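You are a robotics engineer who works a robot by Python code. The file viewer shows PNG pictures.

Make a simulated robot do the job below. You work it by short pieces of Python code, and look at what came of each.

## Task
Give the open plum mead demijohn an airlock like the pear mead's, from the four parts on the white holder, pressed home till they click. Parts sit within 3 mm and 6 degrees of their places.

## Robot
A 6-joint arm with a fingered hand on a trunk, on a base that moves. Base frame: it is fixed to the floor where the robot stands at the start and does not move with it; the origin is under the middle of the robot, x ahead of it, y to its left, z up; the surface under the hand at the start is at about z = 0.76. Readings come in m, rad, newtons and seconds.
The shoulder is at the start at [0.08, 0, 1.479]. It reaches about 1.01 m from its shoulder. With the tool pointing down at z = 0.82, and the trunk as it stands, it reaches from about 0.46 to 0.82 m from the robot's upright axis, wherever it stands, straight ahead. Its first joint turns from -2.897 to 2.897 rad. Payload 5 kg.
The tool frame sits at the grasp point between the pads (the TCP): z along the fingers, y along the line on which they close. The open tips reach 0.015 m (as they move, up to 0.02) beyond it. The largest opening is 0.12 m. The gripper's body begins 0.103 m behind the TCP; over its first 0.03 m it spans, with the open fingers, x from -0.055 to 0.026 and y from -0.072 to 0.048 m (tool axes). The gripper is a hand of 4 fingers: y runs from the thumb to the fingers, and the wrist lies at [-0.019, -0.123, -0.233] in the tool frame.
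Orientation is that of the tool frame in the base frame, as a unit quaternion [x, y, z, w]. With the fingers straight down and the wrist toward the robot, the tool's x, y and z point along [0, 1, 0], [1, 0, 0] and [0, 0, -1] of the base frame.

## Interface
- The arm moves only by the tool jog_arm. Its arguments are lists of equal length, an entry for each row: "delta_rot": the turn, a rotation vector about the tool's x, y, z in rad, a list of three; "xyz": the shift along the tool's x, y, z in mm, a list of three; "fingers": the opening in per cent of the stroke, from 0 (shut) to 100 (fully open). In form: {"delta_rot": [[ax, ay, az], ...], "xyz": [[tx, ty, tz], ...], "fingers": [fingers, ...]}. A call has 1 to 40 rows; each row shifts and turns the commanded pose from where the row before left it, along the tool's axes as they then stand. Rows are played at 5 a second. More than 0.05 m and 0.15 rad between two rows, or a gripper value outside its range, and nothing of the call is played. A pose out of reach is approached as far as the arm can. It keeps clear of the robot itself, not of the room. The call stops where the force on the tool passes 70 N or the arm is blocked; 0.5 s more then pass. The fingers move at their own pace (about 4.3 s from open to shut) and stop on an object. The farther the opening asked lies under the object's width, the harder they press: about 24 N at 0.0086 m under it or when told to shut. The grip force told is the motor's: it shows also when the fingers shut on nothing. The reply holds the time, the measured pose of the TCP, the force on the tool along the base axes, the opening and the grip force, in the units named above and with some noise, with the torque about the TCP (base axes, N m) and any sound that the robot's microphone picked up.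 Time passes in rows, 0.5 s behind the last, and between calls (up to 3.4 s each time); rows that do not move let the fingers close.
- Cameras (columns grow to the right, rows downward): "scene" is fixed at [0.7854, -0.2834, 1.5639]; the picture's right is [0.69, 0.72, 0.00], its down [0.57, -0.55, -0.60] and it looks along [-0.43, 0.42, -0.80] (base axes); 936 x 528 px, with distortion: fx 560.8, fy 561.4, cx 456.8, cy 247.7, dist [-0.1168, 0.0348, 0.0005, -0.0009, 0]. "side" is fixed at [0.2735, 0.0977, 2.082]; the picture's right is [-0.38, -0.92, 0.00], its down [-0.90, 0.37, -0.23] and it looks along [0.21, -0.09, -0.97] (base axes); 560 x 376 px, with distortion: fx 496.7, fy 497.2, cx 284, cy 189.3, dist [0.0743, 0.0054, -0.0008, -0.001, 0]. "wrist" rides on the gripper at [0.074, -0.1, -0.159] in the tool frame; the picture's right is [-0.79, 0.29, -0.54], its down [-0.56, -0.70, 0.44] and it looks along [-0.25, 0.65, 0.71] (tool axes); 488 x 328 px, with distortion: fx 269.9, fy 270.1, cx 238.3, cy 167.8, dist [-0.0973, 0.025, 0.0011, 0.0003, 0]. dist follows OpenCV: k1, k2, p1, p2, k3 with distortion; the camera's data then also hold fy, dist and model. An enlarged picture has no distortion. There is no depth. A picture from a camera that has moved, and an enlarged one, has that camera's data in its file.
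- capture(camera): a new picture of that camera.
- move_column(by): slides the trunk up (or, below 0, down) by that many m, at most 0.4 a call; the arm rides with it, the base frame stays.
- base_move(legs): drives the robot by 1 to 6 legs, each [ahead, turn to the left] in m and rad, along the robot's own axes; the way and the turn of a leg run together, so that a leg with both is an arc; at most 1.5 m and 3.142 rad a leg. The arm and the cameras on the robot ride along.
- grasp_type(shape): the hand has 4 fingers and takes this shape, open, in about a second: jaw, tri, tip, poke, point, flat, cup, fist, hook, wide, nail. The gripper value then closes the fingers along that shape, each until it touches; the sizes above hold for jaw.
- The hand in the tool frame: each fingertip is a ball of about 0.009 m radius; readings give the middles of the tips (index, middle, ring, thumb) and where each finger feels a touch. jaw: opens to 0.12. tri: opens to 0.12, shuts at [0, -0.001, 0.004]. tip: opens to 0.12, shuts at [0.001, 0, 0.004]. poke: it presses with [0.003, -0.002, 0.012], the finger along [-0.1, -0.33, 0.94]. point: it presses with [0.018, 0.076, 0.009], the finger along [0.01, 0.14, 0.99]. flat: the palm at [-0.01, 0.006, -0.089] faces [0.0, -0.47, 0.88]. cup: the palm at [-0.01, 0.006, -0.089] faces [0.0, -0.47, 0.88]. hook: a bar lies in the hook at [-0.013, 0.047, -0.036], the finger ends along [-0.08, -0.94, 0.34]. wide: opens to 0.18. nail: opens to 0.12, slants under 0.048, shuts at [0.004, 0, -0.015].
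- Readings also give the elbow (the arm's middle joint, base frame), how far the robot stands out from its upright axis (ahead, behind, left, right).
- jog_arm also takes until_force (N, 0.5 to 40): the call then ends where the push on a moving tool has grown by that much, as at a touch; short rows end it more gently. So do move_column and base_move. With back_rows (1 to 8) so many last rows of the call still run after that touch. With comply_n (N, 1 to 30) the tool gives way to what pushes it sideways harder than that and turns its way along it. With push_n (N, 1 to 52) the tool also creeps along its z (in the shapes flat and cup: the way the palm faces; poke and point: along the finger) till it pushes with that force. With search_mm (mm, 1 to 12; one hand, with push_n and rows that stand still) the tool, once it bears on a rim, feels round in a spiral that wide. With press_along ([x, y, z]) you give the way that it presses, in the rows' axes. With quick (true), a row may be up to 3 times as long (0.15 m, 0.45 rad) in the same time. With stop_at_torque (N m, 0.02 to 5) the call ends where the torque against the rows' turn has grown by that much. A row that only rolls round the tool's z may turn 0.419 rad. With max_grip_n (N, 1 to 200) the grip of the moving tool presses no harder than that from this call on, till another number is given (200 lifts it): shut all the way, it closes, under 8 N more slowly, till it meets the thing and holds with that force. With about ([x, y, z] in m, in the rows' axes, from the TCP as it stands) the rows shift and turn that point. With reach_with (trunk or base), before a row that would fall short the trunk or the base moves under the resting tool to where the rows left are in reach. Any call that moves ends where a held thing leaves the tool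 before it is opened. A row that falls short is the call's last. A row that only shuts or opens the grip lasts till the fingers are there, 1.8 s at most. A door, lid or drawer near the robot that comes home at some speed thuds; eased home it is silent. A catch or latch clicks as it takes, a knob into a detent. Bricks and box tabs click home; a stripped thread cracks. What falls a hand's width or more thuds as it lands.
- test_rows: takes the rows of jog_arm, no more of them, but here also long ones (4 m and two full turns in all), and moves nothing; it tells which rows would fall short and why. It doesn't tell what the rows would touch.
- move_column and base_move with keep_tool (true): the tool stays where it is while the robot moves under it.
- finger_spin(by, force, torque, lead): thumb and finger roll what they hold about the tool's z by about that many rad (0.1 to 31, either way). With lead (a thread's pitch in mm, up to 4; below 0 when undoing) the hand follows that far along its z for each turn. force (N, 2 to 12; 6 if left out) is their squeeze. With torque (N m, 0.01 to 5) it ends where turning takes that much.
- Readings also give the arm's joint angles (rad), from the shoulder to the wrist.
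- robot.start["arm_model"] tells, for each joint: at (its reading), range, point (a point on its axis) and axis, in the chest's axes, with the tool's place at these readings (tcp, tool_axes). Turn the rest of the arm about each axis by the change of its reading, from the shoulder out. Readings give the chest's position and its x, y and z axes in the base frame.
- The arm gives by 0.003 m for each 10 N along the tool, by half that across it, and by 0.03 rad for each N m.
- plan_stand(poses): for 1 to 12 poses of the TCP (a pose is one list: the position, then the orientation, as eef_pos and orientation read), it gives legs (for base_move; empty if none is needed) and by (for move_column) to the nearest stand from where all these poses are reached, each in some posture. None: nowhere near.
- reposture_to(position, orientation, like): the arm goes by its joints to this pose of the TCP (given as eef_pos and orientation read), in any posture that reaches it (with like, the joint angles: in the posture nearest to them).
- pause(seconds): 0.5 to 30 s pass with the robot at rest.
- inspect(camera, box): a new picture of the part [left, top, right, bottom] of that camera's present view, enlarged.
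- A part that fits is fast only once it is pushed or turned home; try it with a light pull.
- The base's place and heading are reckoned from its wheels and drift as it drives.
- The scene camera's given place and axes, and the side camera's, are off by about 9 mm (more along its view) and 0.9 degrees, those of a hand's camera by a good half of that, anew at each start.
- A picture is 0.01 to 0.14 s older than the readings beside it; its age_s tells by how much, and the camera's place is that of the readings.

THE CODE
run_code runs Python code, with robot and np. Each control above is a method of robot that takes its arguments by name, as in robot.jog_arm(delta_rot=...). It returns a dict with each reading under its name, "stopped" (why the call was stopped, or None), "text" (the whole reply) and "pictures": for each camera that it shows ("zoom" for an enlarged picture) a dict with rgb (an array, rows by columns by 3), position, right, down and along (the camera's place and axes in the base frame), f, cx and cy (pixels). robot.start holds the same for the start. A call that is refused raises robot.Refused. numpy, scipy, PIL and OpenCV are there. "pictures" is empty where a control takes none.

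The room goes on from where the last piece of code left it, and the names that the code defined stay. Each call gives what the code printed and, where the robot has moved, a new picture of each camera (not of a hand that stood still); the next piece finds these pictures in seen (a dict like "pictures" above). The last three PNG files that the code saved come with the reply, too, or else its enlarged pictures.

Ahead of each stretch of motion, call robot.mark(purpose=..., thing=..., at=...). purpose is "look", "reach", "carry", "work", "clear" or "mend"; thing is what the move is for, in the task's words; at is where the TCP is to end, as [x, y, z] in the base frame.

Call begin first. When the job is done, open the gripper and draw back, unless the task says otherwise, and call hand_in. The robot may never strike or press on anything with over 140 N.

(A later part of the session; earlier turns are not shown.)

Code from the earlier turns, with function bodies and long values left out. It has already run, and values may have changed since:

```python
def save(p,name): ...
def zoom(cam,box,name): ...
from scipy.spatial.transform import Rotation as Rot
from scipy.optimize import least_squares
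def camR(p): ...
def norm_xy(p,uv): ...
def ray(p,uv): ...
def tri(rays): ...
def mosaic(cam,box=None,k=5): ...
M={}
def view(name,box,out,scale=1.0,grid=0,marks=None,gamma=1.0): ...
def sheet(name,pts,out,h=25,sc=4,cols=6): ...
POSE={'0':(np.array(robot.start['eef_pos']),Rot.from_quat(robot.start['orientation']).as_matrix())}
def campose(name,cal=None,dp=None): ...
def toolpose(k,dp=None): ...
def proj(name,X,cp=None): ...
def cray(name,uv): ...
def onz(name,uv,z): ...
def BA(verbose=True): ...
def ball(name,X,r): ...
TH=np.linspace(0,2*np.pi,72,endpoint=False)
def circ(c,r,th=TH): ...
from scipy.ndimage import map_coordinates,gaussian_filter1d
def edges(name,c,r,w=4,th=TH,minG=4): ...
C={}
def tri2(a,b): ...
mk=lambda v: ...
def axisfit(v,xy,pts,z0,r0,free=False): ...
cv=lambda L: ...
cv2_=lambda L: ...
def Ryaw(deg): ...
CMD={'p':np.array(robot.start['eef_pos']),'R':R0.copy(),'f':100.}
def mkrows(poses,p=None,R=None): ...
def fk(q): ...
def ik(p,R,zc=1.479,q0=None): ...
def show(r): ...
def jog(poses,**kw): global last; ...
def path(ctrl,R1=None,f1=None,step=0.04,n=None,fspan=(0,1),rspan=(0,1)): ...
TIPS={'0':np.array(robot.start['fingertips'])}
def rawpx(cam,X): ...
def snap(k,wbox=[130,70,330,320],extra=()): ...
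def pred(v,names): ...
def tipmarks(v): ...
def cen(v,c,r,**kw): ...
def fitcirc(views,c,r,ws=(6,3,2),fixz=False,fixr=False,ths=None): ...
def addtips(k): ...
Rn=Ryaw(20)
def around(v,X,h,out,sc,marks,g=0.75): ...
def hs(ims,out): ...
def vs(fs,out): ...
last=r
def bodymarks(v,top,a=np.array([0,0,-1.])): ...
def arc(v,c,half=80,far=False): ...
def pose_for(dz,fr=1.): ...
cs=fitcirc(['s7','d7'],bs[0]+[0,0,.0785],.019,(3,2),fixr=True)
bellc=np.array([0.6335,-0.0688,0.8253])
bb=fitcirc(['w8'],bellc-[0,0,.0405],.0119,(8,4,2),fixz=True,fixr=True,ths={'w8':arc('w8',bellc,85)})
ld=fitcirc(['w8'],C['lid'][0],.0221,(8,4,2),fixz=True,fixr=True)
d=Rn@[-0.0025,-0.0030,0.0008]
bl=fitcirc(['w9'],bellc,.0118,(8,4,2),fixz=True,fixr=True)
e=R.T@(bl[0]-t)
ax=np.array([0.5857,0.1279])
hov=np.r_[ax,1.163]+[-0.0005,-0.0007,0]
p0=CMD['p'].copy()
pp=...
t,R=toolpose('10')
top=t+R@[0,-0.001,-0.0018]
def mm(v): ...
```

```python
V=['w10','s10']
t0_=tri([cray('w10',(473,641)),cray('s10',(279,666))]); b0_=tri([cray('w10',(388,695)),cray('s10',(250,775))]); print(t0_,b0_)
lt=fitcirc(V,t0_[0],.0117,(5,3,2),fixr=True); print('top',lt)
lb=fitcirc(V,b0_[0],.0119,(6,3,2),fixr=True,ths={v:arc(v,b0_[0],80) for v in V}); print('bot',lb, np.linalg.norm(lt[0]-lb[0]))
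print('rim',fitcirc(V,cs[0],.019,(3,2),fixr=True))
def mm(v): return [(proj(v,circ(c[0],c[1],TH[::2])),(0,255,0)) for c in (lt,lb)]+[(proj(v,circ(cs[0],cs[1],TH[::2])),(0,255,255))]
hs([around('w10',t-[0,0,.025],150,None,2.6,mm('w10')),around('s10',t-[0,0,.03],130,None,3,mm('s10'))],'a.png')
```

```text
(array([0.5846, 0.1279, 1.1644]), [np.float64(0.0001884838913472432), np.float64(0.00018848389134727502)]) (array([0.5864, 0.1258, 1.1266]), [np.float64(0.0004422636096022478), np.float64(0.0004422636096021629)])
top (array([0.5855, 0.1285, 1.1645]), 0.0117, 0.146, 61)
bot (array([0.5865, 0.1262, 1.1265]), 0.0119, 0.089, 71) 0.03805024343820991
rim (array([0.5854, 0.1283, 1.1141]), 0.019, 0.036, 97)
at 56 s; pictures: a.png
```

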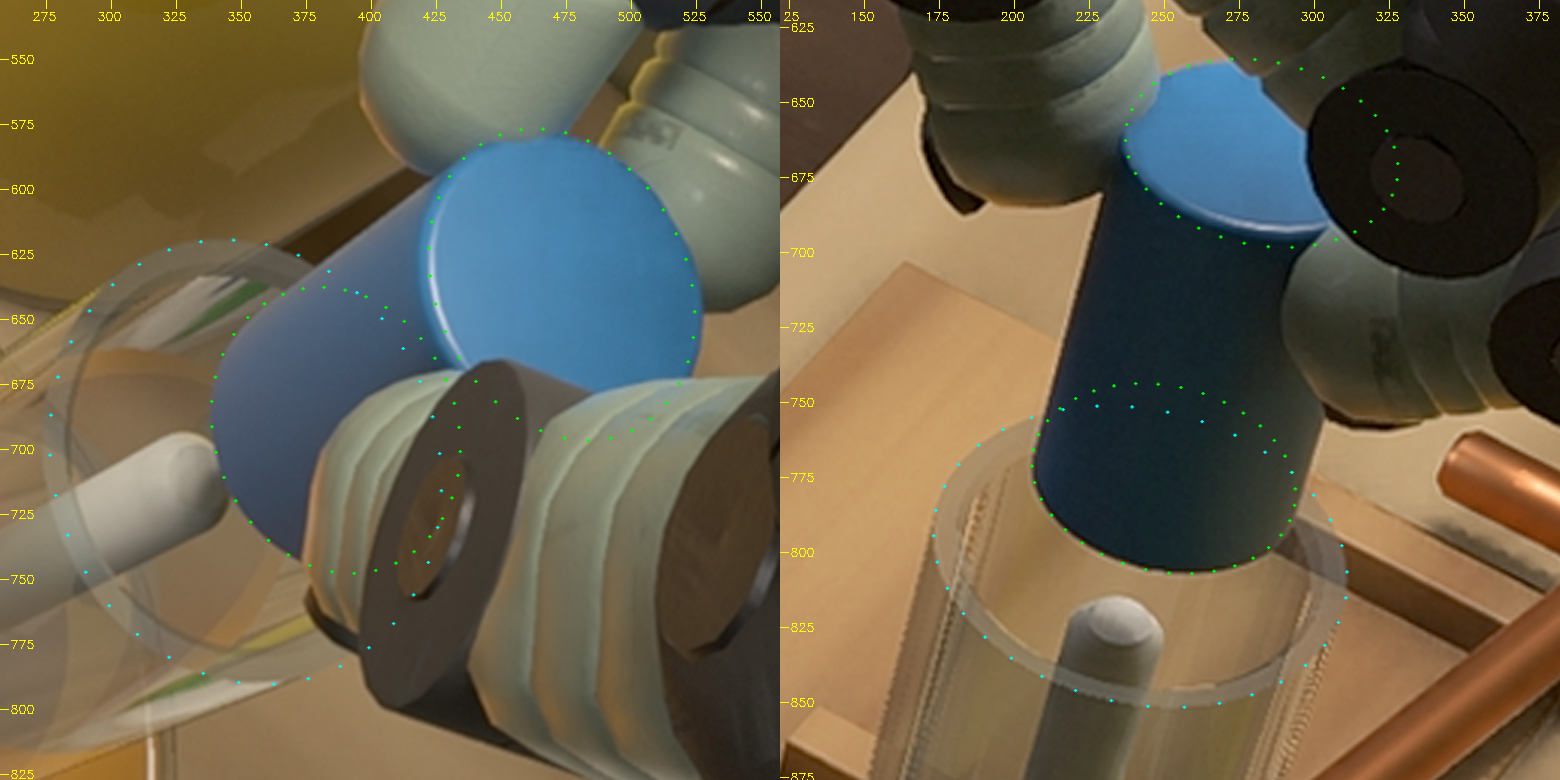

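```python
def cyl_pts(v,x,r,L,rt=None):
    c=x[:3]; a=np.array([x[3],x[4],1.]);a/=np.linalg.norm(a); o,_=campose(v)
    u=(o-c)-a*((o-c)@a); D=np.linalg.norm(u); u/=D; w=np.cross(a,u); h=np.arccos(r/D)
    def P(th,d,rr): return c-np.outer(d,a)+rr*(np.outer(np.cos(th),u)+np.outer(np.sin(th),w))
    out=[];out2=[]
    th=np.linspace(h,2*np.pi-h,30); out+=[P(th,0*th,rt or r)];out2+=[P(th+.01,0*th,rt or r)]
    th=np.linspace(-h,h,30); out+=[P(th,0*th+L,r)];out2+=[P(th+.01,0*th+L,r)]
    d=np.linspace(0.1*L,0.9*L,max(3,int(L/0.002)))
    for s in(-h,h): out+=[P(0*d+s,d,r)];out2+=[P(0*d+s,d+.0002,r)]
    return proj(v,np.vstack(out)),proj(v,np.vstack(out2))
def edge_along(v,uv,n,w,minG=3):
    im=M[v]['rgb'].astype(np.float32); s=np.arange(-w-2,w+2.01,0.25); res=[]
    for q,nn in zip(uv,n):
        tg=np.array([-nn[1],nn[0]])
        pr=np.mean([np.stack([map_coordinates(im[...,ch],[q[1]+s*nn[1]+o*tg[1],q[0]+s*nn[0]+o*tg[0]],order=1) for ch in range(3)],1) for o in(-1,0,1)],0)
        g=np.linalg.norm(gaussian_filter1d(pr,2.5,axis=0,order=1),axis=1)*4; g[:8]=0;g[-8:]=0; i=np.argmax(g)
        res.append((s[i],pr[max(i-10,0)],pr[min(i+10,len(s)-1)]) if g[i]>minG and 8<i<len(s)-9 else None)
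    return res
def fitcyl(V,x,r,L,iscol,rt=None,ws=(6,4,3,2)):
    x=np.array(x,float)
    for w in ws:
        D={}
        for v in V:
            uv,uv2=cyl_pts(v,x,r,L,rt); tt=uv2-uv; n=np.stack([tt[:,1],-tt[:,0]],1); n/=np.linalg.norm(n,axis=1)[:,None]
            e=edge_along(v,uv,n,w); ok=np.array([k is not None and iscol(k[1])!=iscol(k[2]) for k in e]); s=np.array([k[0] if k else 0 for k in e])
            D[v]=(uv+s[:,None]*n,n,ok)
        f=lambda y:np.concatenate([np.sum((cyl_pts(v,y,r,L,rt)[0]-D[v][0])*D[v][1],1)[D[v][2]] for v in V])/0.5
        s=least_squares(f,x,x_scale=[.001]*3+[.03]*2,loss='cauchy'); x=s.x
    return x,np.median(np.abs(s.fun))*0.5,len(s.fun)
isblue=lambda c:c[2]>c[0]*1.15 and c[2]>=c[1]*0.98
xb=fitcyl(V,[.585,.128,1.165,-.04,.05],.0119,.039,isblue,rt=.0117); print(xb)
hs([around(v,t-[0,0,.025],140,None,2.8,[(cyl_pts(v,xb[0],.0119,.039,.0117)[0],(0,255,0))]) for v in V],'a.png')
print(fitcyl(['s0','d0','w7'],[*C['bell'][0],0,0],.0119,.039,isblue,rt=.0117))
```

```text
(array([ 0.5849,  0.1284,  1.165 , -0.0557,  0.0639]), np.float64(0.24190087173247649), 79)
(array([ 0.6342, -0.0692,  0.8244,  0.0021, -0.0044]), np.float64(0.26649349829196783), 161)
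at 56 s; pictures: a.png
```

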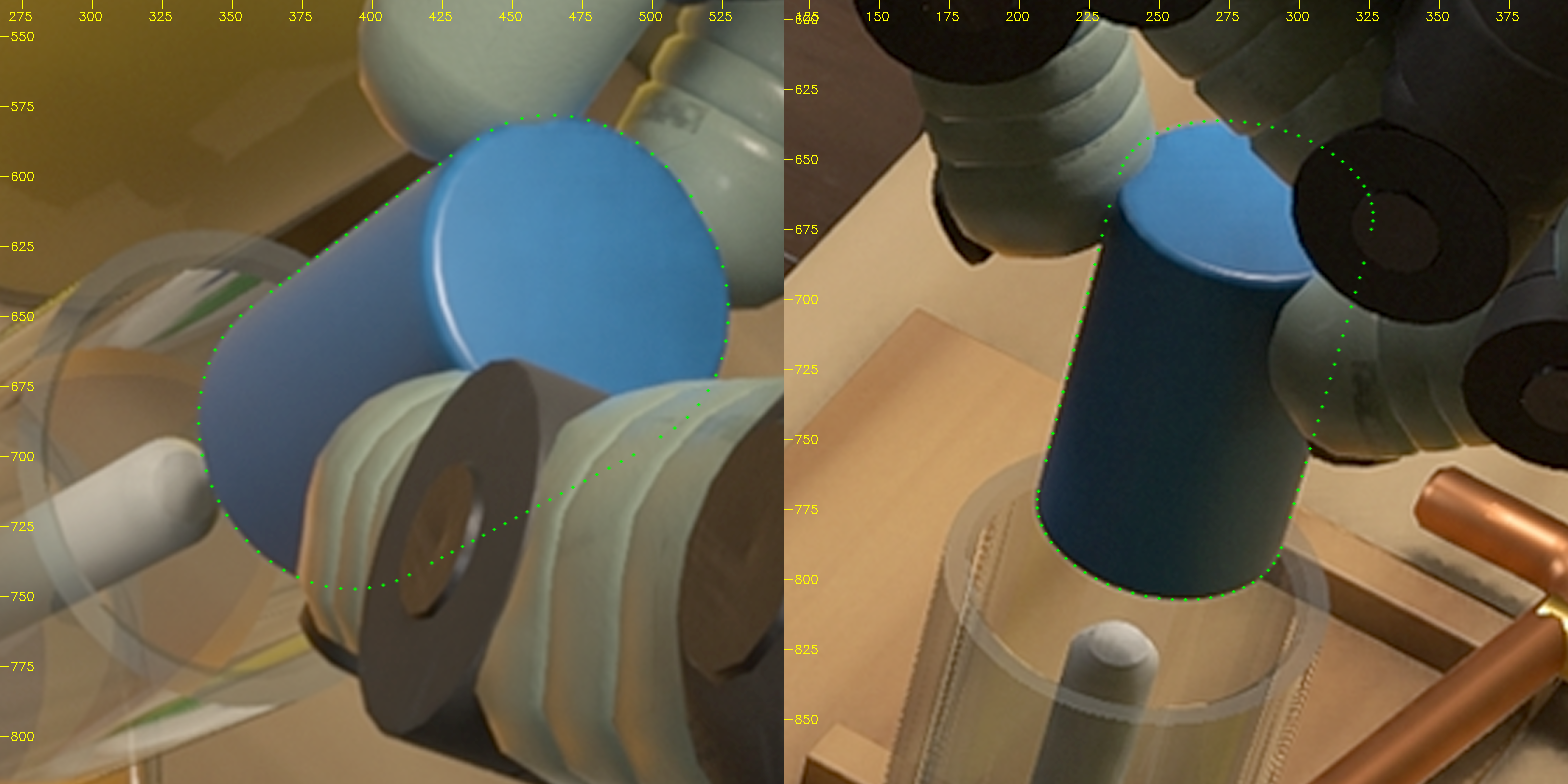

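```python
x=xb[0]; a=np.array([x[3],x[4],1.]);a/=np.linalg.norm(a); w=np.cross(a,[0,0,1]); ref=x[:3].copy(); t10=t.copy(); CMD['p']=t.copy()
def pose_for(z,fr=1.,f=4):
    Qf=Rot.from_rotvec(w*fr).as_matrix(); xy=ref[:2]+(ax-ref[:2])*fr
    return (np.r_[xy,z]+Qf@(t10-ref),Qf@Rn,f)
p_,R_,_=pose_for(1.13); tz=np.array([p_+R_@q for q in TIPS['10'][[0,1,3]]]); print(tz)
zend=1.13+(1.1243-tz[:,2].min()); print(zend)
robot.mark(purpose='carry',thing='blue airlock bell over the tube of the clear body',at=pose_for(zend)[0].tolist())
pp=[pose_for(1.161,.35),pose_for(1.156,.75),pose_for(1.151)]+[pose_for(z) for z in np.linspace(1.147,zend,6)]
r=jog(pp,until_force=3)
snap('11'); t,R=toolpose('11'); V=['w11','s11']
x0=np.r_[t+R@POSE['10'][1].T@(ref-t10),0,0]; print(x0)
hs([around(v,t-[0,0,.025],170,None,2.3,[(cyl_pts(v,np.r_[ax,x0[2],0,0],.0119,.039,.0117)[0],(0,255,0))]) for v in V],'a.png')
```

```text
[[0.5964 0.1437 1.1256]
 [0.6039 0.1229 1.1244]
 [0.5679 0.1219 1.1276]]
1.1299412668128408
time_s: 57.9
eef_pos: [0.5853, 0.1259, 1.1291]
orientation: [0.57, 0.821, 0.012, -0.038]
ft_force: [-0.1, 0.3, 1.9]
ft_torque: [0.0, -0.02, -0.01]
width: 0.0158
finger_force: 9.0
shape: tri
fingertips: [[0.0112, 0.0167, 0.0045], [-0.0114, 0.0171, 0.0038], [-0.0325, -0.005, -0.078], [0.0002, -0.0184, 0.0038]]
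touch: [[0.0072, 0.0102, 0.0052], [-0.0101, 0.012, 0.0064], -, [-0.0015, -0.0098, 0.0036]]
joint angles: [-0.124, 0.274, 0.0, 2.096, 0.197, -1.768, -0.108]
elbow: [0.2248, 0.0182, 1.1497]
joints allow a turn about the tool's z of: [1.047, -1.047]
trunk travel left (down, up): [-0.808, 0.032]
robot x, y, heading: [-0.0017, 0.0022, -0.001]
stands out: [0.657, 0.296, 0.338, 0.338]
chest position: [0.0, 0.0009, 1.5286]
chest axes: [[1.0, 0.0, 0.0], [0.0, 1.0, 0.0], [0.0, 0.0, 1.0]]
>> cmd [0.5848 0.1272 1.1297] err mm [ 0.4945 -1.3362 -0.556 ] rot err [-0.0002 -0.0073  0.0078]
[0.5862 0.1266 1.1294 0.     0.    ]
at 58 s; pictures: scene, wrist, side, a.png
```

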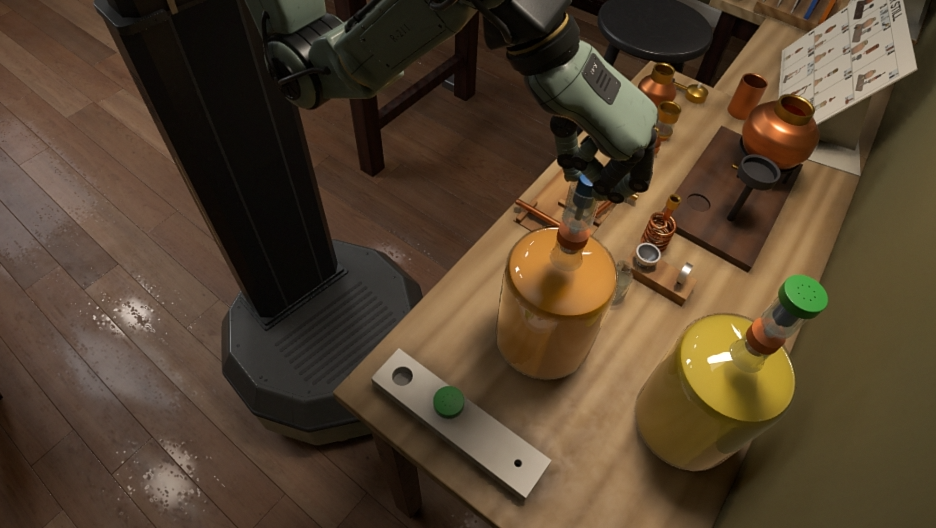

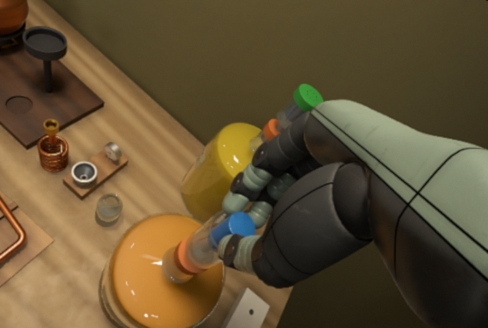

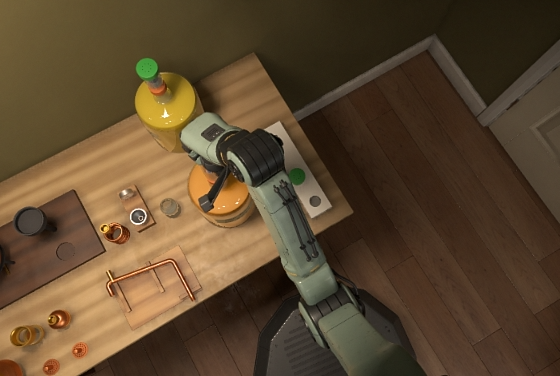

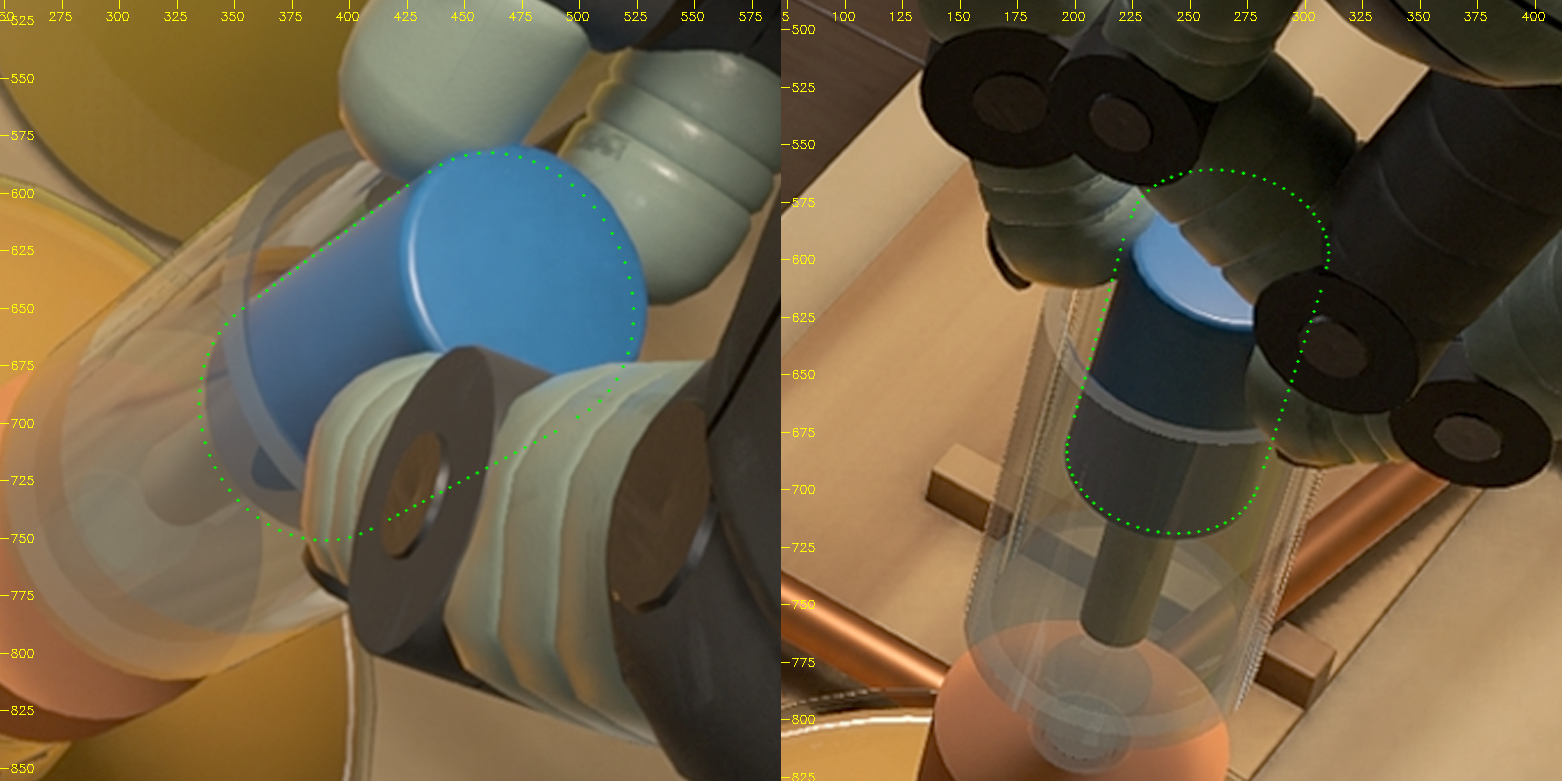

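```python
p0=CMD['p'].copy()+[0,0,0.0015]; Rc=CMD['R']
robot.mark(purpose='clear',thing='blue airlock bell on the tube',at=p0.tolist())
r=jog([(p0,Rc,8),(p0,Rc,26)])
snap('12'); t,R=toolpose('12'); V=['w12','s12']
hs([around(v,t-[0,0,.035],170,None,2.3,[(cyl_pts(v,np.r_[ax,1.1075,0,0],.0119,.039,.0117)[0],(0,255,0))]) for v in V],'a.png')
```

```text
time_s: 59.6
eef_pos: [0.5866, 0.126, 1.1313]
orientation: [0.57, 0.821, 0.012, -0.038]
ft_force: [0.6, -0.2, 0.1]
ft_torque: [0.0, 0.03, 0.02]
width: 0.0323
finger_force: 0.0
shape: tri
fingertips: [[0.0106, 0.0247, 0.0034], [-0.0124, 0.0245, 0.0047], [-0.0333, -0.0075, -0.0667], [-0.0001, -0.0257, 0.0024]]
joint angles: [-0.124, 0.278, 0.0, 2.096, 0.197, -1.773, -0.106]
elbow: [0.228, 0.0195, 1.1466]
joints allow a turn about the tool's z of: [1.047, -1.047]
trunk travel left (down, up): [-0.808, 0.032]
robot x, y, heading: [-0.0017, 0.0022, -0.001]
stands out: [0.662, 0.296, 0.338, 0.338]
chest position: [0.0001, 0.001, 1.5286]
chest axes: [[1.0, 0.0, -0.0001], [0.0, 1.0, 0.0], [0.0001, 0.0, 1.0]]
>> cmd [0.5848 0.1272 1.1312] err mm [ 1.7945 -1.2362  0.144 ] rot err [-0.0002 -0.0073  0.0078]
at 60 s; pictures: scene, wrist, side, a.png
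```

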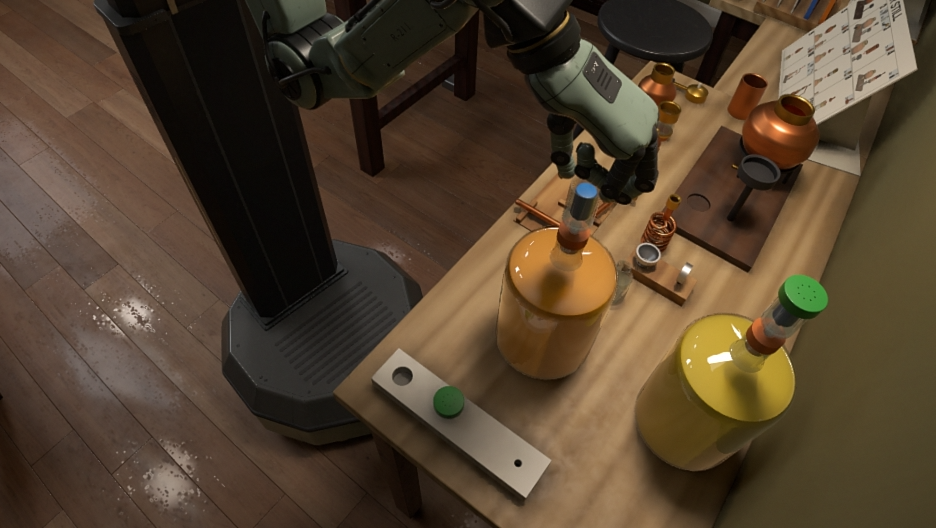

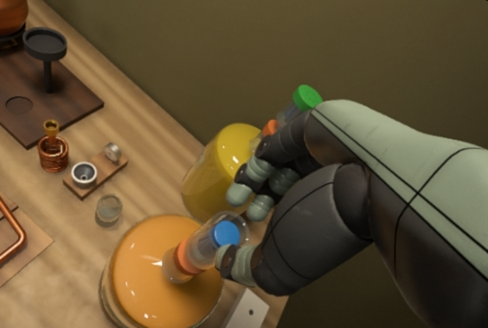

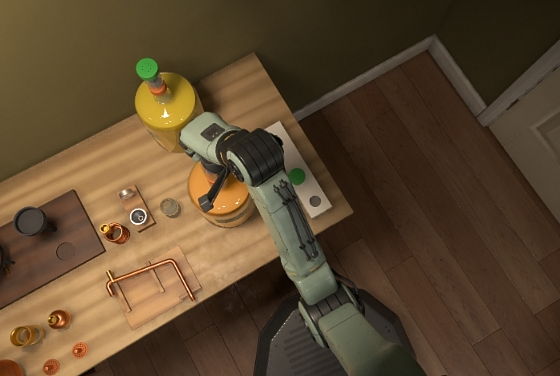

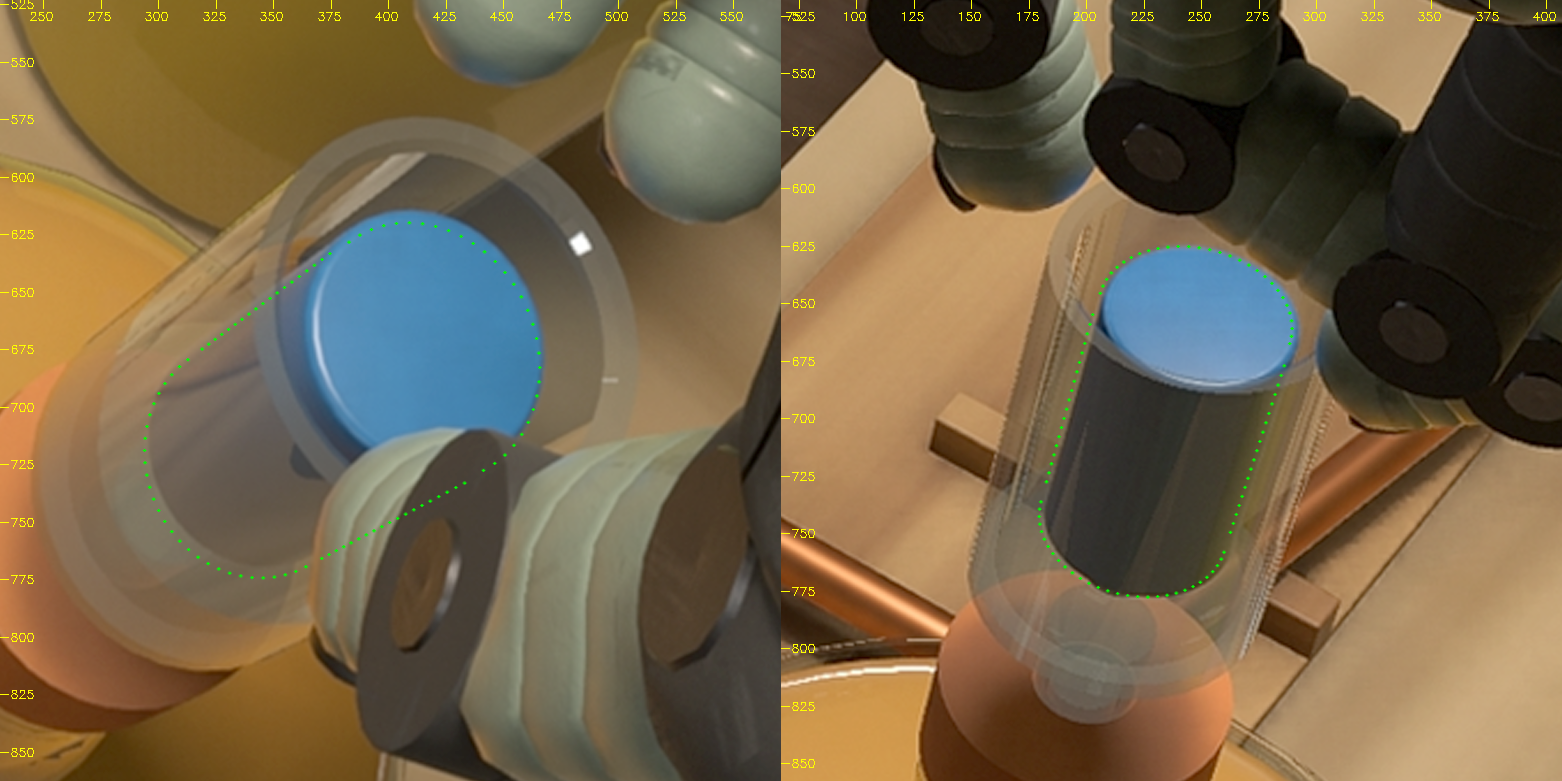

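```python
xb=fitcyl(V,[.5862,.1282,1.1078,0,0],.0119,.039,isblue,rt=.0117); print(xb)
CMD['p']=CMD['p']+[0.0012,-0.0010,0]
p1=np.r_[ax,1.143]-Rn@[0.0039,0.001,0]
robot.mark(purpose='reach',thing='top of the blue airlock bell, to press it home',at=p1.tolist())
r=jog(path([p1],Rn,n=3))
r=robot.grasp_type(shape='poke'); last=r; show(r)
snap('13'); t,R=toolpose('13'); V=['w13','s13']
print([t+R@q for q in TIPS['13']])
hs([around(v,t-[0,0,.015],220,None,1.8,tipmarks(v)+[(cyl_pts(v,np.r_[ax,1.1075,0,0],.0119,.039,.0117)[0],(0,255,0))]) for v in V],'a.png')
```

```text
(array([ 0.5861,  0.1288,  1.108 , -0.0638,  0.053 ]), np.float64(0.2703692742952566), 67)
time_s: 60.4
eef_pos: [0.5868, 0.1235, 1.1413]
orientation: [0.572, 0.82, 0.001, 0.0]
ft_force: [0.5, 0.0, 0.1]
ft_torque: [-0.01, 0.01, -0.03]
width: 0.0328
finger_force: 0.0
shape: tri
fingertips: [[0.0106, 0.0247, 0.0034], [-0.0124, 0.0245, 0.0047], [-0.0326, -0.0076, -0.065], [-0.0001, -0.0257, 0.0024]]
joint angles: [-0.157, 0.274, 0.0, 2.14, 0.122, -1.775, -0.131]
elbow: [0.2275, 0.0218, 1.1483]
joints allow a turn about the tool's z of: [1.047, -0.873]
trunk travel left (down, up): [-0.808, 0.032]
robot x, y, heading: [-0.0017, 0.0022, -0.001]
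stands out: [0.66, 0.296, 0.338, 0.338]
chest position: [-0.0002, 0.001, 1.5286]
chest axes: [[1.0, 0.0, 0.0001], [0.0, 1.0, 0.0], [-0.0001, 0.0, 1.0]]
>> cmd [0.5861 0.1239 1.143 ] err mm [ 0.7058 -0.3932 -1.7   ] rot err [ 0.0016 -0.0011  0.0036]
time_s: 62.0
eef_pos: [0.5868, 0.1235, 1.1414]
orientation: [0.572, 0.82, 0.002, -0.001]
ft_force: [0.4, -0.5, 0.3]
ft_torque: [-0.02, -0.01, 0.06]
width: 0.0001
finger_force: 0.0
shape: poke
fingertips: [[0.003, 0.0058, 0.005], [-0.0121, -0.0038, -0.0502], [-0.0322, -0.0077, -0.0578], [0.0157, 0.0009, -0.0428]]
joint angles: [-0.155, 0.274, 0.0, 2.14, 0.124, -1.775, -0.131]
elbow: [0.2275, 0.0218, 1.1483]
trunk travel left (down, up): [-0.808, 0.032]
robot x, y, heading: [-0.0017, 0.0022, -0.001]
stands out: [0.646, 0.296, 0.338, 0.338]
chest position: [-0.0001, 0.0009, 1.5286]
chest axes: [[1.0, 0.0, 0.0001], [0.0, 1.0, 0.0], [-0.0001, 0.0, 1.0]]
[array([0.5912, 0.1283, 1.1364]), array([0.5874, 0.1106, 1.1915]), array([0.5907, 0.0904, 1.1991]), array([0.5822, 0.1384, 1.1843])]
at 62 s; pictures: scene, wrist, side, a.png
```

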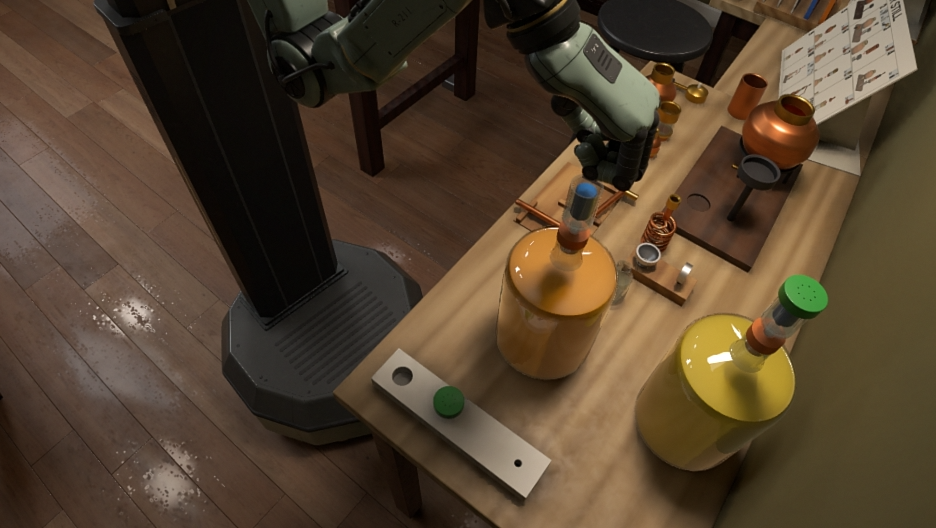

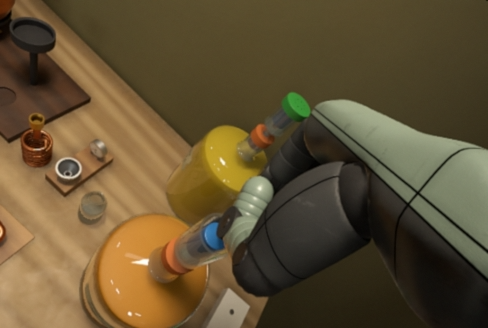

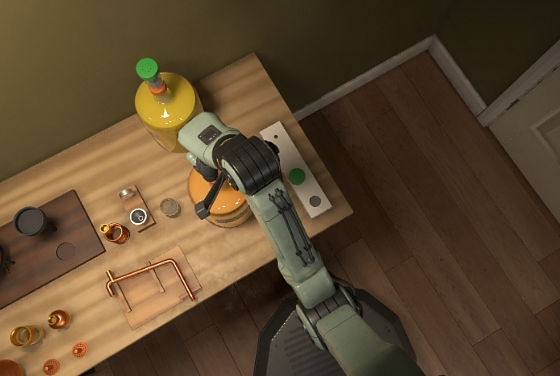

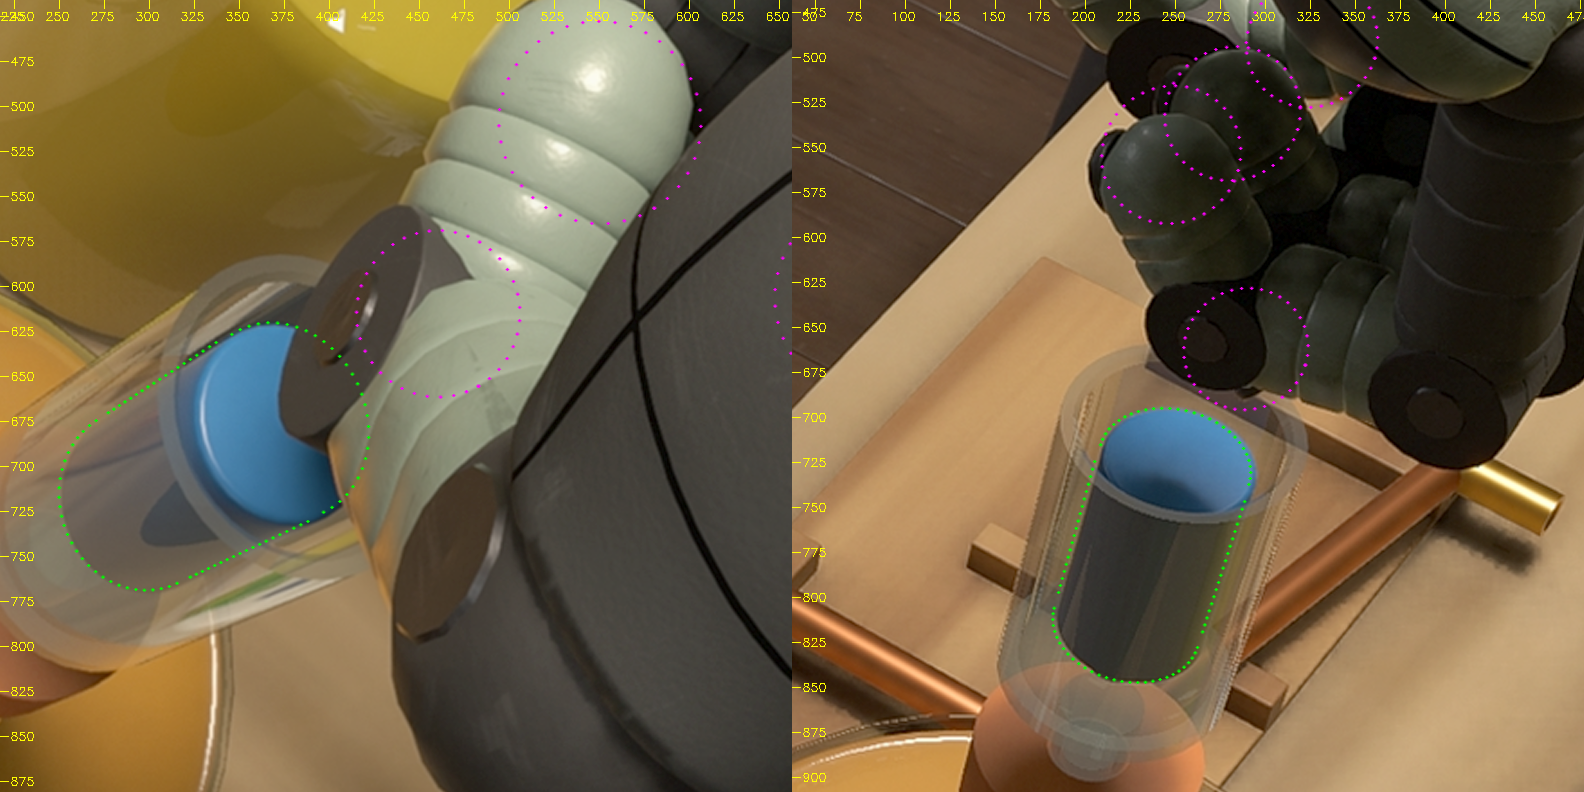

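```python
p0=CMD['p'].copy(); d=np.array([-0.0050,-0.0003,0])
robot.mark(purpose='work',thing='press the blue airlock bell home on the tube',at=(t+d+[0,0,-0.019]).tolist())
pp=[(p0+d*0.55+[0,0,-0.004],Rn,0),(p0+d+[0,0,-0.008],Rn,0)]+[(p0+d+[0,0,-z],Rn,0) for z in [.012,.016,.019,.021]]
r=jog(pp,until_force=4)
print('tip',np.array(r['eef_pos'])+Rot.from_quat(r['orientation']).apply(r['fingertips'][0]))
zoom('scene',[545,160,625,245],'b');zoom('wrist',[160,170,280,290],'a')
```

```text
time_s: 63.5
eef_pos: [0.5802, 0.1235, 1.122]
orientation: [0.573, 0.82, 0.002, -0.001]
ft_force: [0.4, 0.0, 0.4]
ft_torque: [-0.01, 0.03, 0.0]
width: 0.0001
finger_force: 0.0
shape: poke
fingertips: [[0.0047, 0.0013, 0.0044], [-0.0121, -0.0038, -0.0551], [-0.0339, -0.0082, -0.0664], [0.0087, -0.004, -0.049]]
joint angles: [-0.157, 0.227, 0.0, 2.133, 0.122, -1.721, -0.138]
elbow: [0.2085, 0.0205, 1.1421]
joints allow a turn about the tool's z of: [1.222, -1.047]
trunk travel left (down, up): [-0.808, 0.032]
robot x, y, heading: [-0.0017, 0.0022, -0.001]
stands out: [0.639, 0.296, 0.338, 0.338]
chest position: [0.0001, 0.0009, 1.5286]
chest axes: [[1.0, 0.0, -0.0001], [0.0, 1.0, 0.0], [0.0001, 0.0, 1.0]]
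>> cmd [0.5811 0.1236 1.122 ] err mm [-0.8942 -0.0932  0.    ] rot err [ 0.0044 -0.0007  0.0019]
tip [0.5798 0.1284 1.1176]
b (526, 936, 3) {'position': array([ 0.7854, -0.2834,  1.5639]), 'right': array([0.6946, 0.7194, 0.    ]), 'down': array([ 0.5738, -0.554 , -0.6033]), 'along': array([-0.434 ,  0.419 , -0.7975]), 'f': 3423.9, 'cx': -323.0, 'cy': 542.3, 'age_s': 0.122}
a (327, 488, 3) {'position': array([0.4591, 0.1574, 1.2811]), 'right': array([ 0.5419, -0.6429,  0.5414]), 'down': array([-0.4625, -0.7659, -0.4466]), 'along': array([ 0.7018, -0.0085, -0.7124]), 'f': 717.6, 'cx': 294.2, 'cy': -5.9, 'age_s': 0.03}
at 64 s; pictures: scene, wrist, side, b.png, a.png
```

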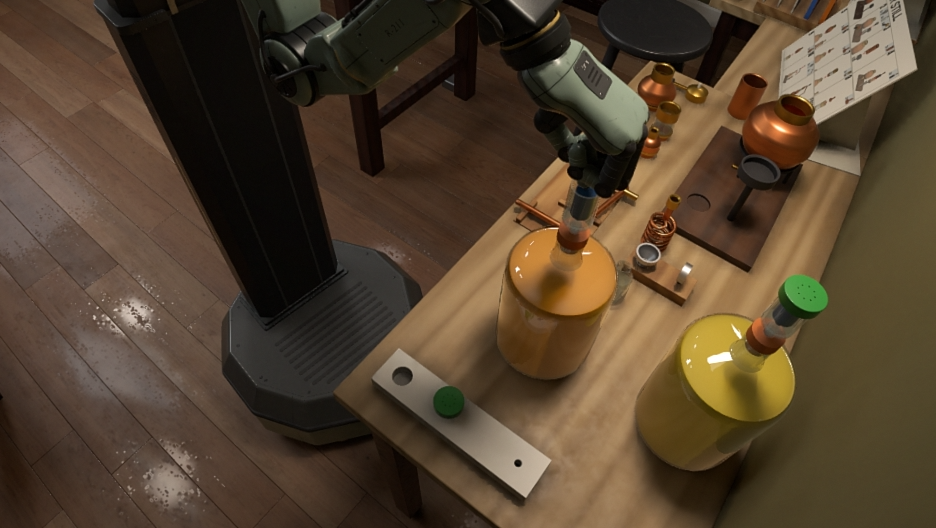

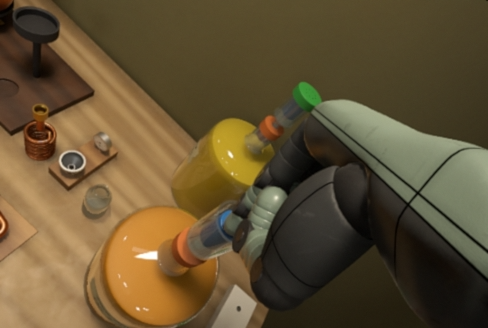

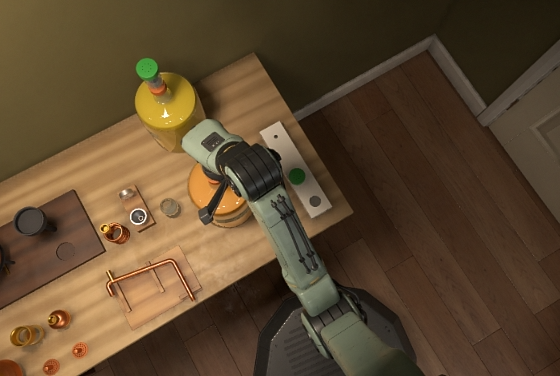

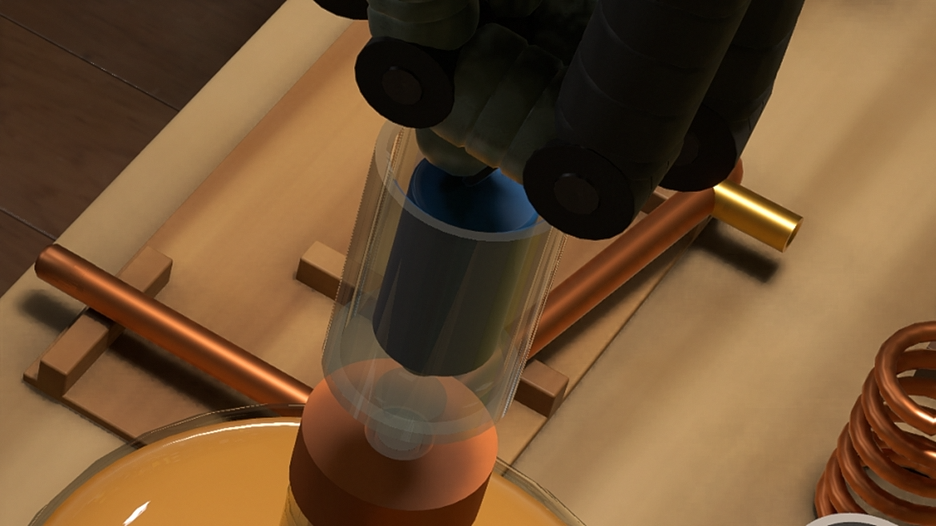

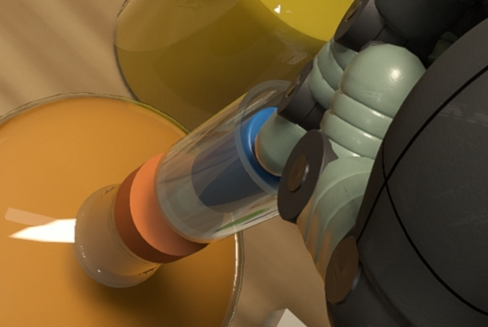

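```python
p0=CMD['p'].copy(); d=np.array([0.0058,-0.0004,0])
r=jog([(p0+d*0.4+[0,0,0.001],Rn,0),(p0+d*0.85+[0,0,0.001],Rn,0),(p0+d+[0,0,0.0],Rn,0)])
tp=np.array(r['eef_pos'])+Rot.from_quat(r['orientation']).apply(r['fingertips'][0]); print('tip',tp)
if np.linalg.norm(tp[:2]-ax)<0.0018:
    r=jog([(p0+d+[0,0,-z],Rn,0) for z in [.002,.004,.006,.008,.0095,.011]],until_force=17)
    print('tip',np.array(r['eef_pos'])+Rot.from_quat(r['orientation']).apply(r['fingertips'][0]))
zoom('scene',[545,160,625,245],'b');zoom('wrist',[160,170,280,290],'a')
```

```text
time_s: 64.6
eef_pos: [0.5863, 0.1242, 1.1223]
orientation: [0.573, 0.82, 0.003, -0.001]
ft_force: [-0.1, -0.5, 3.4]
ft_torque: [0.03, 0.0, 0.04]
width: 0.0001
finger_force: 0.0
shape: poke
fingertips: [[0.0047, 0.0013, 0.0044], [-0.0121, -0.0038, -0.0551], [-0.0339, -0.0082, -0.0664], [0.0087, -0.004, -0.049]]
touch: [[0.0081, 0.0049, 0.0132], -, -, -]
joint angles: [-0.155, 0.237, 0.0, 2.114, 0.122, -1.712, -0.14]
elbow: [0.2122, 0.0211, 1.1411]
joints allow a turn about the tool's z of: [1.222, -1.047]
trunk travel left (down, up): [-0.808, 0.032]
robot x, y, heading: [-0.0017, 0.0022, -0.001]
stands out: [0.645, 0.296, 0.338, 0.338]
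chest position: [-0.0003, 0.0008, 1.5286]
chest axes: [[1.0, 0.0, 0.0002], [0.0, 1.0, 0.0001], [-0.0002, -0.0001, 1.0]]
>> cmd [0.5869 0.1232 1.122 ] err mm [-0.5942  1.0068  0.3   ] rot err [ 0.0061 -0.0018  0.0019]
tip [0.5859 0.1291 1.1179]
time_s: 66.6
eef_pos: [0.5875, 0.1236, 1.1213]
orientation: [0.572, 0.82, 0.003, 0.002]
ft_force: [0.3, 1.3, 4.1]
ft_torque: [0.08, -0.03, 0.04]
width: 0.0001
finger_force: 0.1
shape: poke
fingertips: [[0.0028, 0.0029, 0.0041], [-0.0121, -0.0038, -0.0551], [-0.0339, -0.0082, -0.0664], [0.0087, -0.004, -0.049]]
touch: [[0.0067, 0.0065, 0.0149], -, -, -]
joint angles: [-0.155, 0.239, 0.0, 2.112, 0.122, -1.707, -0.14]
elbow: [0.2122, 0.0211, 1.1411]
joints allow a turn about the tool's z of: [1.222, -1.047]
trunk travel left (down, up): [-0.808, 0.032]
robot x, y, heading: [-0.0017, 0.0022, -0.001]
stands out: [0.645, 0.296, 0.338, 0.338]
chest position: [-0.0012, 0.0007, 1.5286]
chest axes: [[1.0, 0.0, 0.0006], [0.0, 1.0, 0.0], [-0.0006, 0.0, 1.0]]
stopped in row 6: the force on the tool changed by as much as was asked; the commanded pose now lies on the row's line, as far along as the tool got
>> cmd [0.5869 0.1232 1.111 ] err mm [ 0.6058  0.4068 10.3   ] rot err [ 0.0026 -0.0067  0.0036]
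tip [0.5893 0.1272 1.1172]
b (526, 936, 3) {'position': array([ 0.7854, -0.2834,  1.5639]), 'right': array([0.6946, 0.7194, 0.    ]), 'down': array([ 0.5738, -0.554 , -0.6033]), 'along': array([-0.434 ,  0.419 , -0.7975]), 'f': 3423.9, 'cx': -323.0, 'cy': 542.3, 'age_s': 0.125}
a (327, 488, 3) {'position': array([0.4643, 0.1568, 1.2799]), 'right': array([ 0.5402, -0.6426,  0.5433]), 'down': array([-0.4602, -0.7661, -0.4487]), 'along': array([ 0.7046, -0.0077, -0.7096]), 'f': 717.6, 'cx': 294.2, 'cy': -5.9, 'age_s': 0.033}
at 67 s; pictures: scene, wrist, side, b.png, a.png
```

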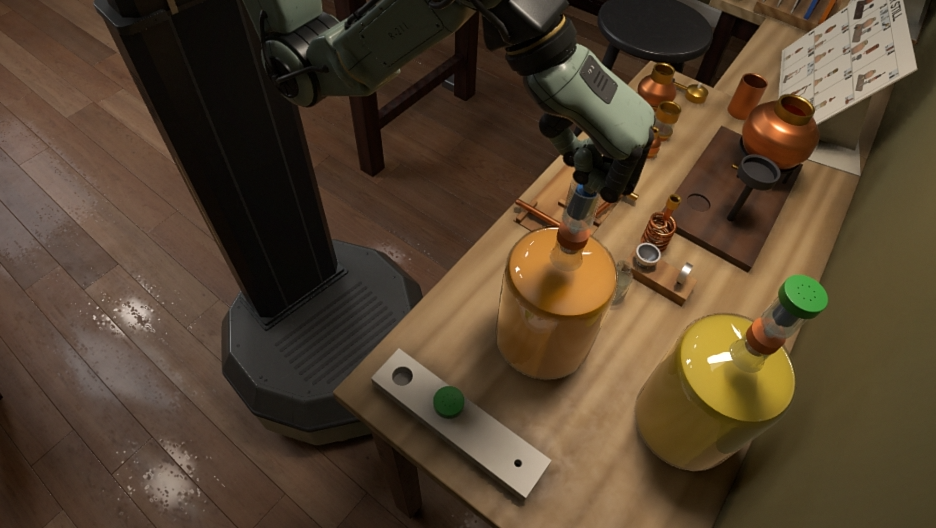

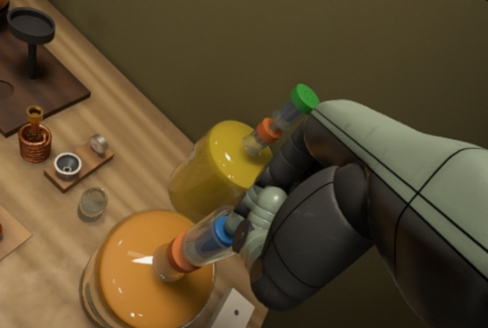

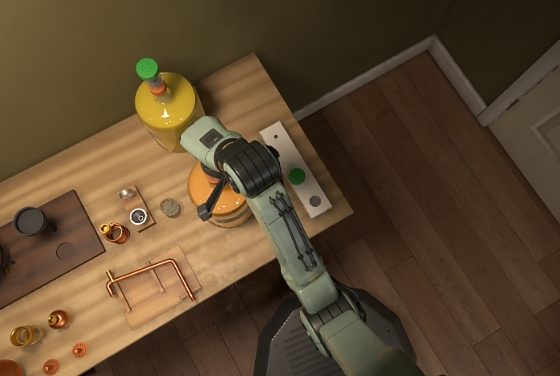

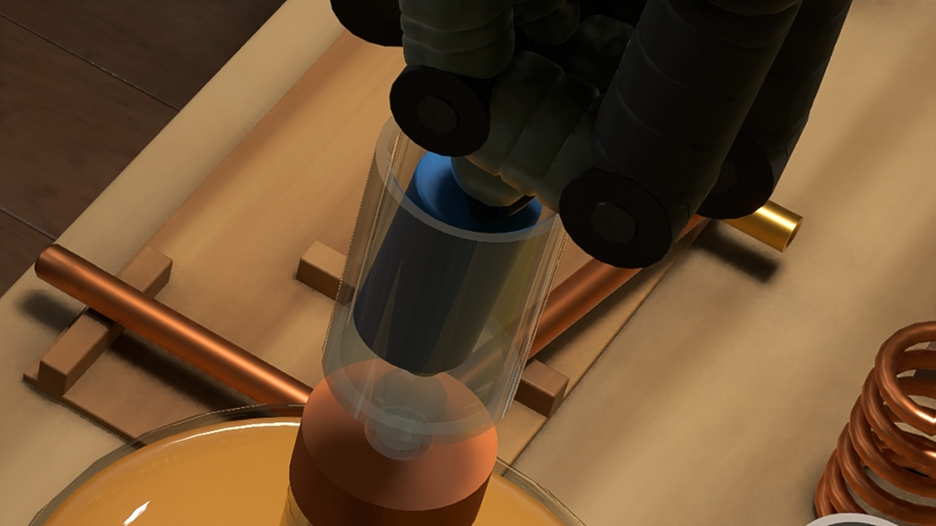

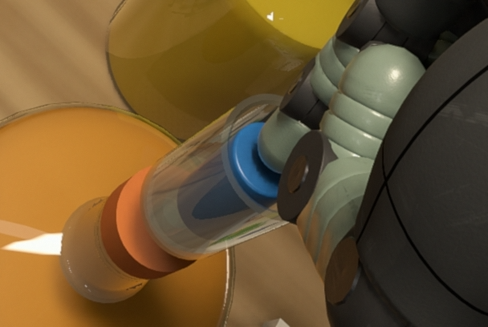

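```python
CMD['p']=np.array([0.5869,0.1232,1.1195]); p0=CMD['p'].copy(); d=np.array([-0.0046,-0.0046,0])
robot.mark(purpose='mend',thing='press the blue airlock bell on its axis',at=(p0+d).tolist())
r=jog([(p0+[0,0,0.004],Rn,0),(p0+d*0.4+[0,0,0.0065],Rn,0),(p0+d+[0,0,0.0065],Rn,0)])
snap('14'); t,R=toolpose('14'); V=['w14','s14']
nail=t+R@(TIPS['14'][0]+[0.0036,0.0036,0.0098]); print('nail',nail)
hs([around(v,t-[0,0,.03],150,None,2.6,[(proj(v,nail),(255,0,0),3),(cyl_pts(v,np.r_[ax,1.1075,0,0],.0119,.039,.0117)[0],(0,255,0))],0.55) for v in V],'a.png')
```

```text
time_s: 67.6
eef_pos: [0.5823, 0.1197, 1.1258]
orientation: [0.572, 0.82, -0.001, 0.0]
ft_force: [0.3, 0.5, 0.0]
ft_torque: [0.0, -0.04, 0.0]
width: 0.0001
finger_force: 0.0
shape: poke
fingertips: [[0.0026, 0.0012, 0.0042], [-0.0121, -0.0038, -0.0551], [-0.0339, -0.0082, -0.0664], [0.0087, -0.004, -0.049]]
joint angles: [-0.148, 0.237, 0.0, 2.136, 0.122, -1.735, -0.145]
elbow: [0.2144, 0.0208, 1.1383]
joints allow a turn about the tool's z of: [1.222, -1.047]
trunk travel left (down, up): [-0.808, 0.032]
robot x, y, heading: [-0.0017, 0.0022, -0.001]
stands out: [0.641, 0.296, 0.338, 0.338]
chest position: [-0.0001, 0.0003, 1.5286]
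chest axes: [[1.0, -0.0001, -0.0001], [0.0001, 1.0, 0.0], [0.0001, 0.0, 1.0]]
>> cmd [0.5823 0.1186 1.126 ] err mm [ 0.   1.1 -0.2] rot err [-0.0016  0.0011  0.0036]
nail [0.5846 0.1272 1.1118]
at 68 s; pictures: scene, wrist, side, a.png
```

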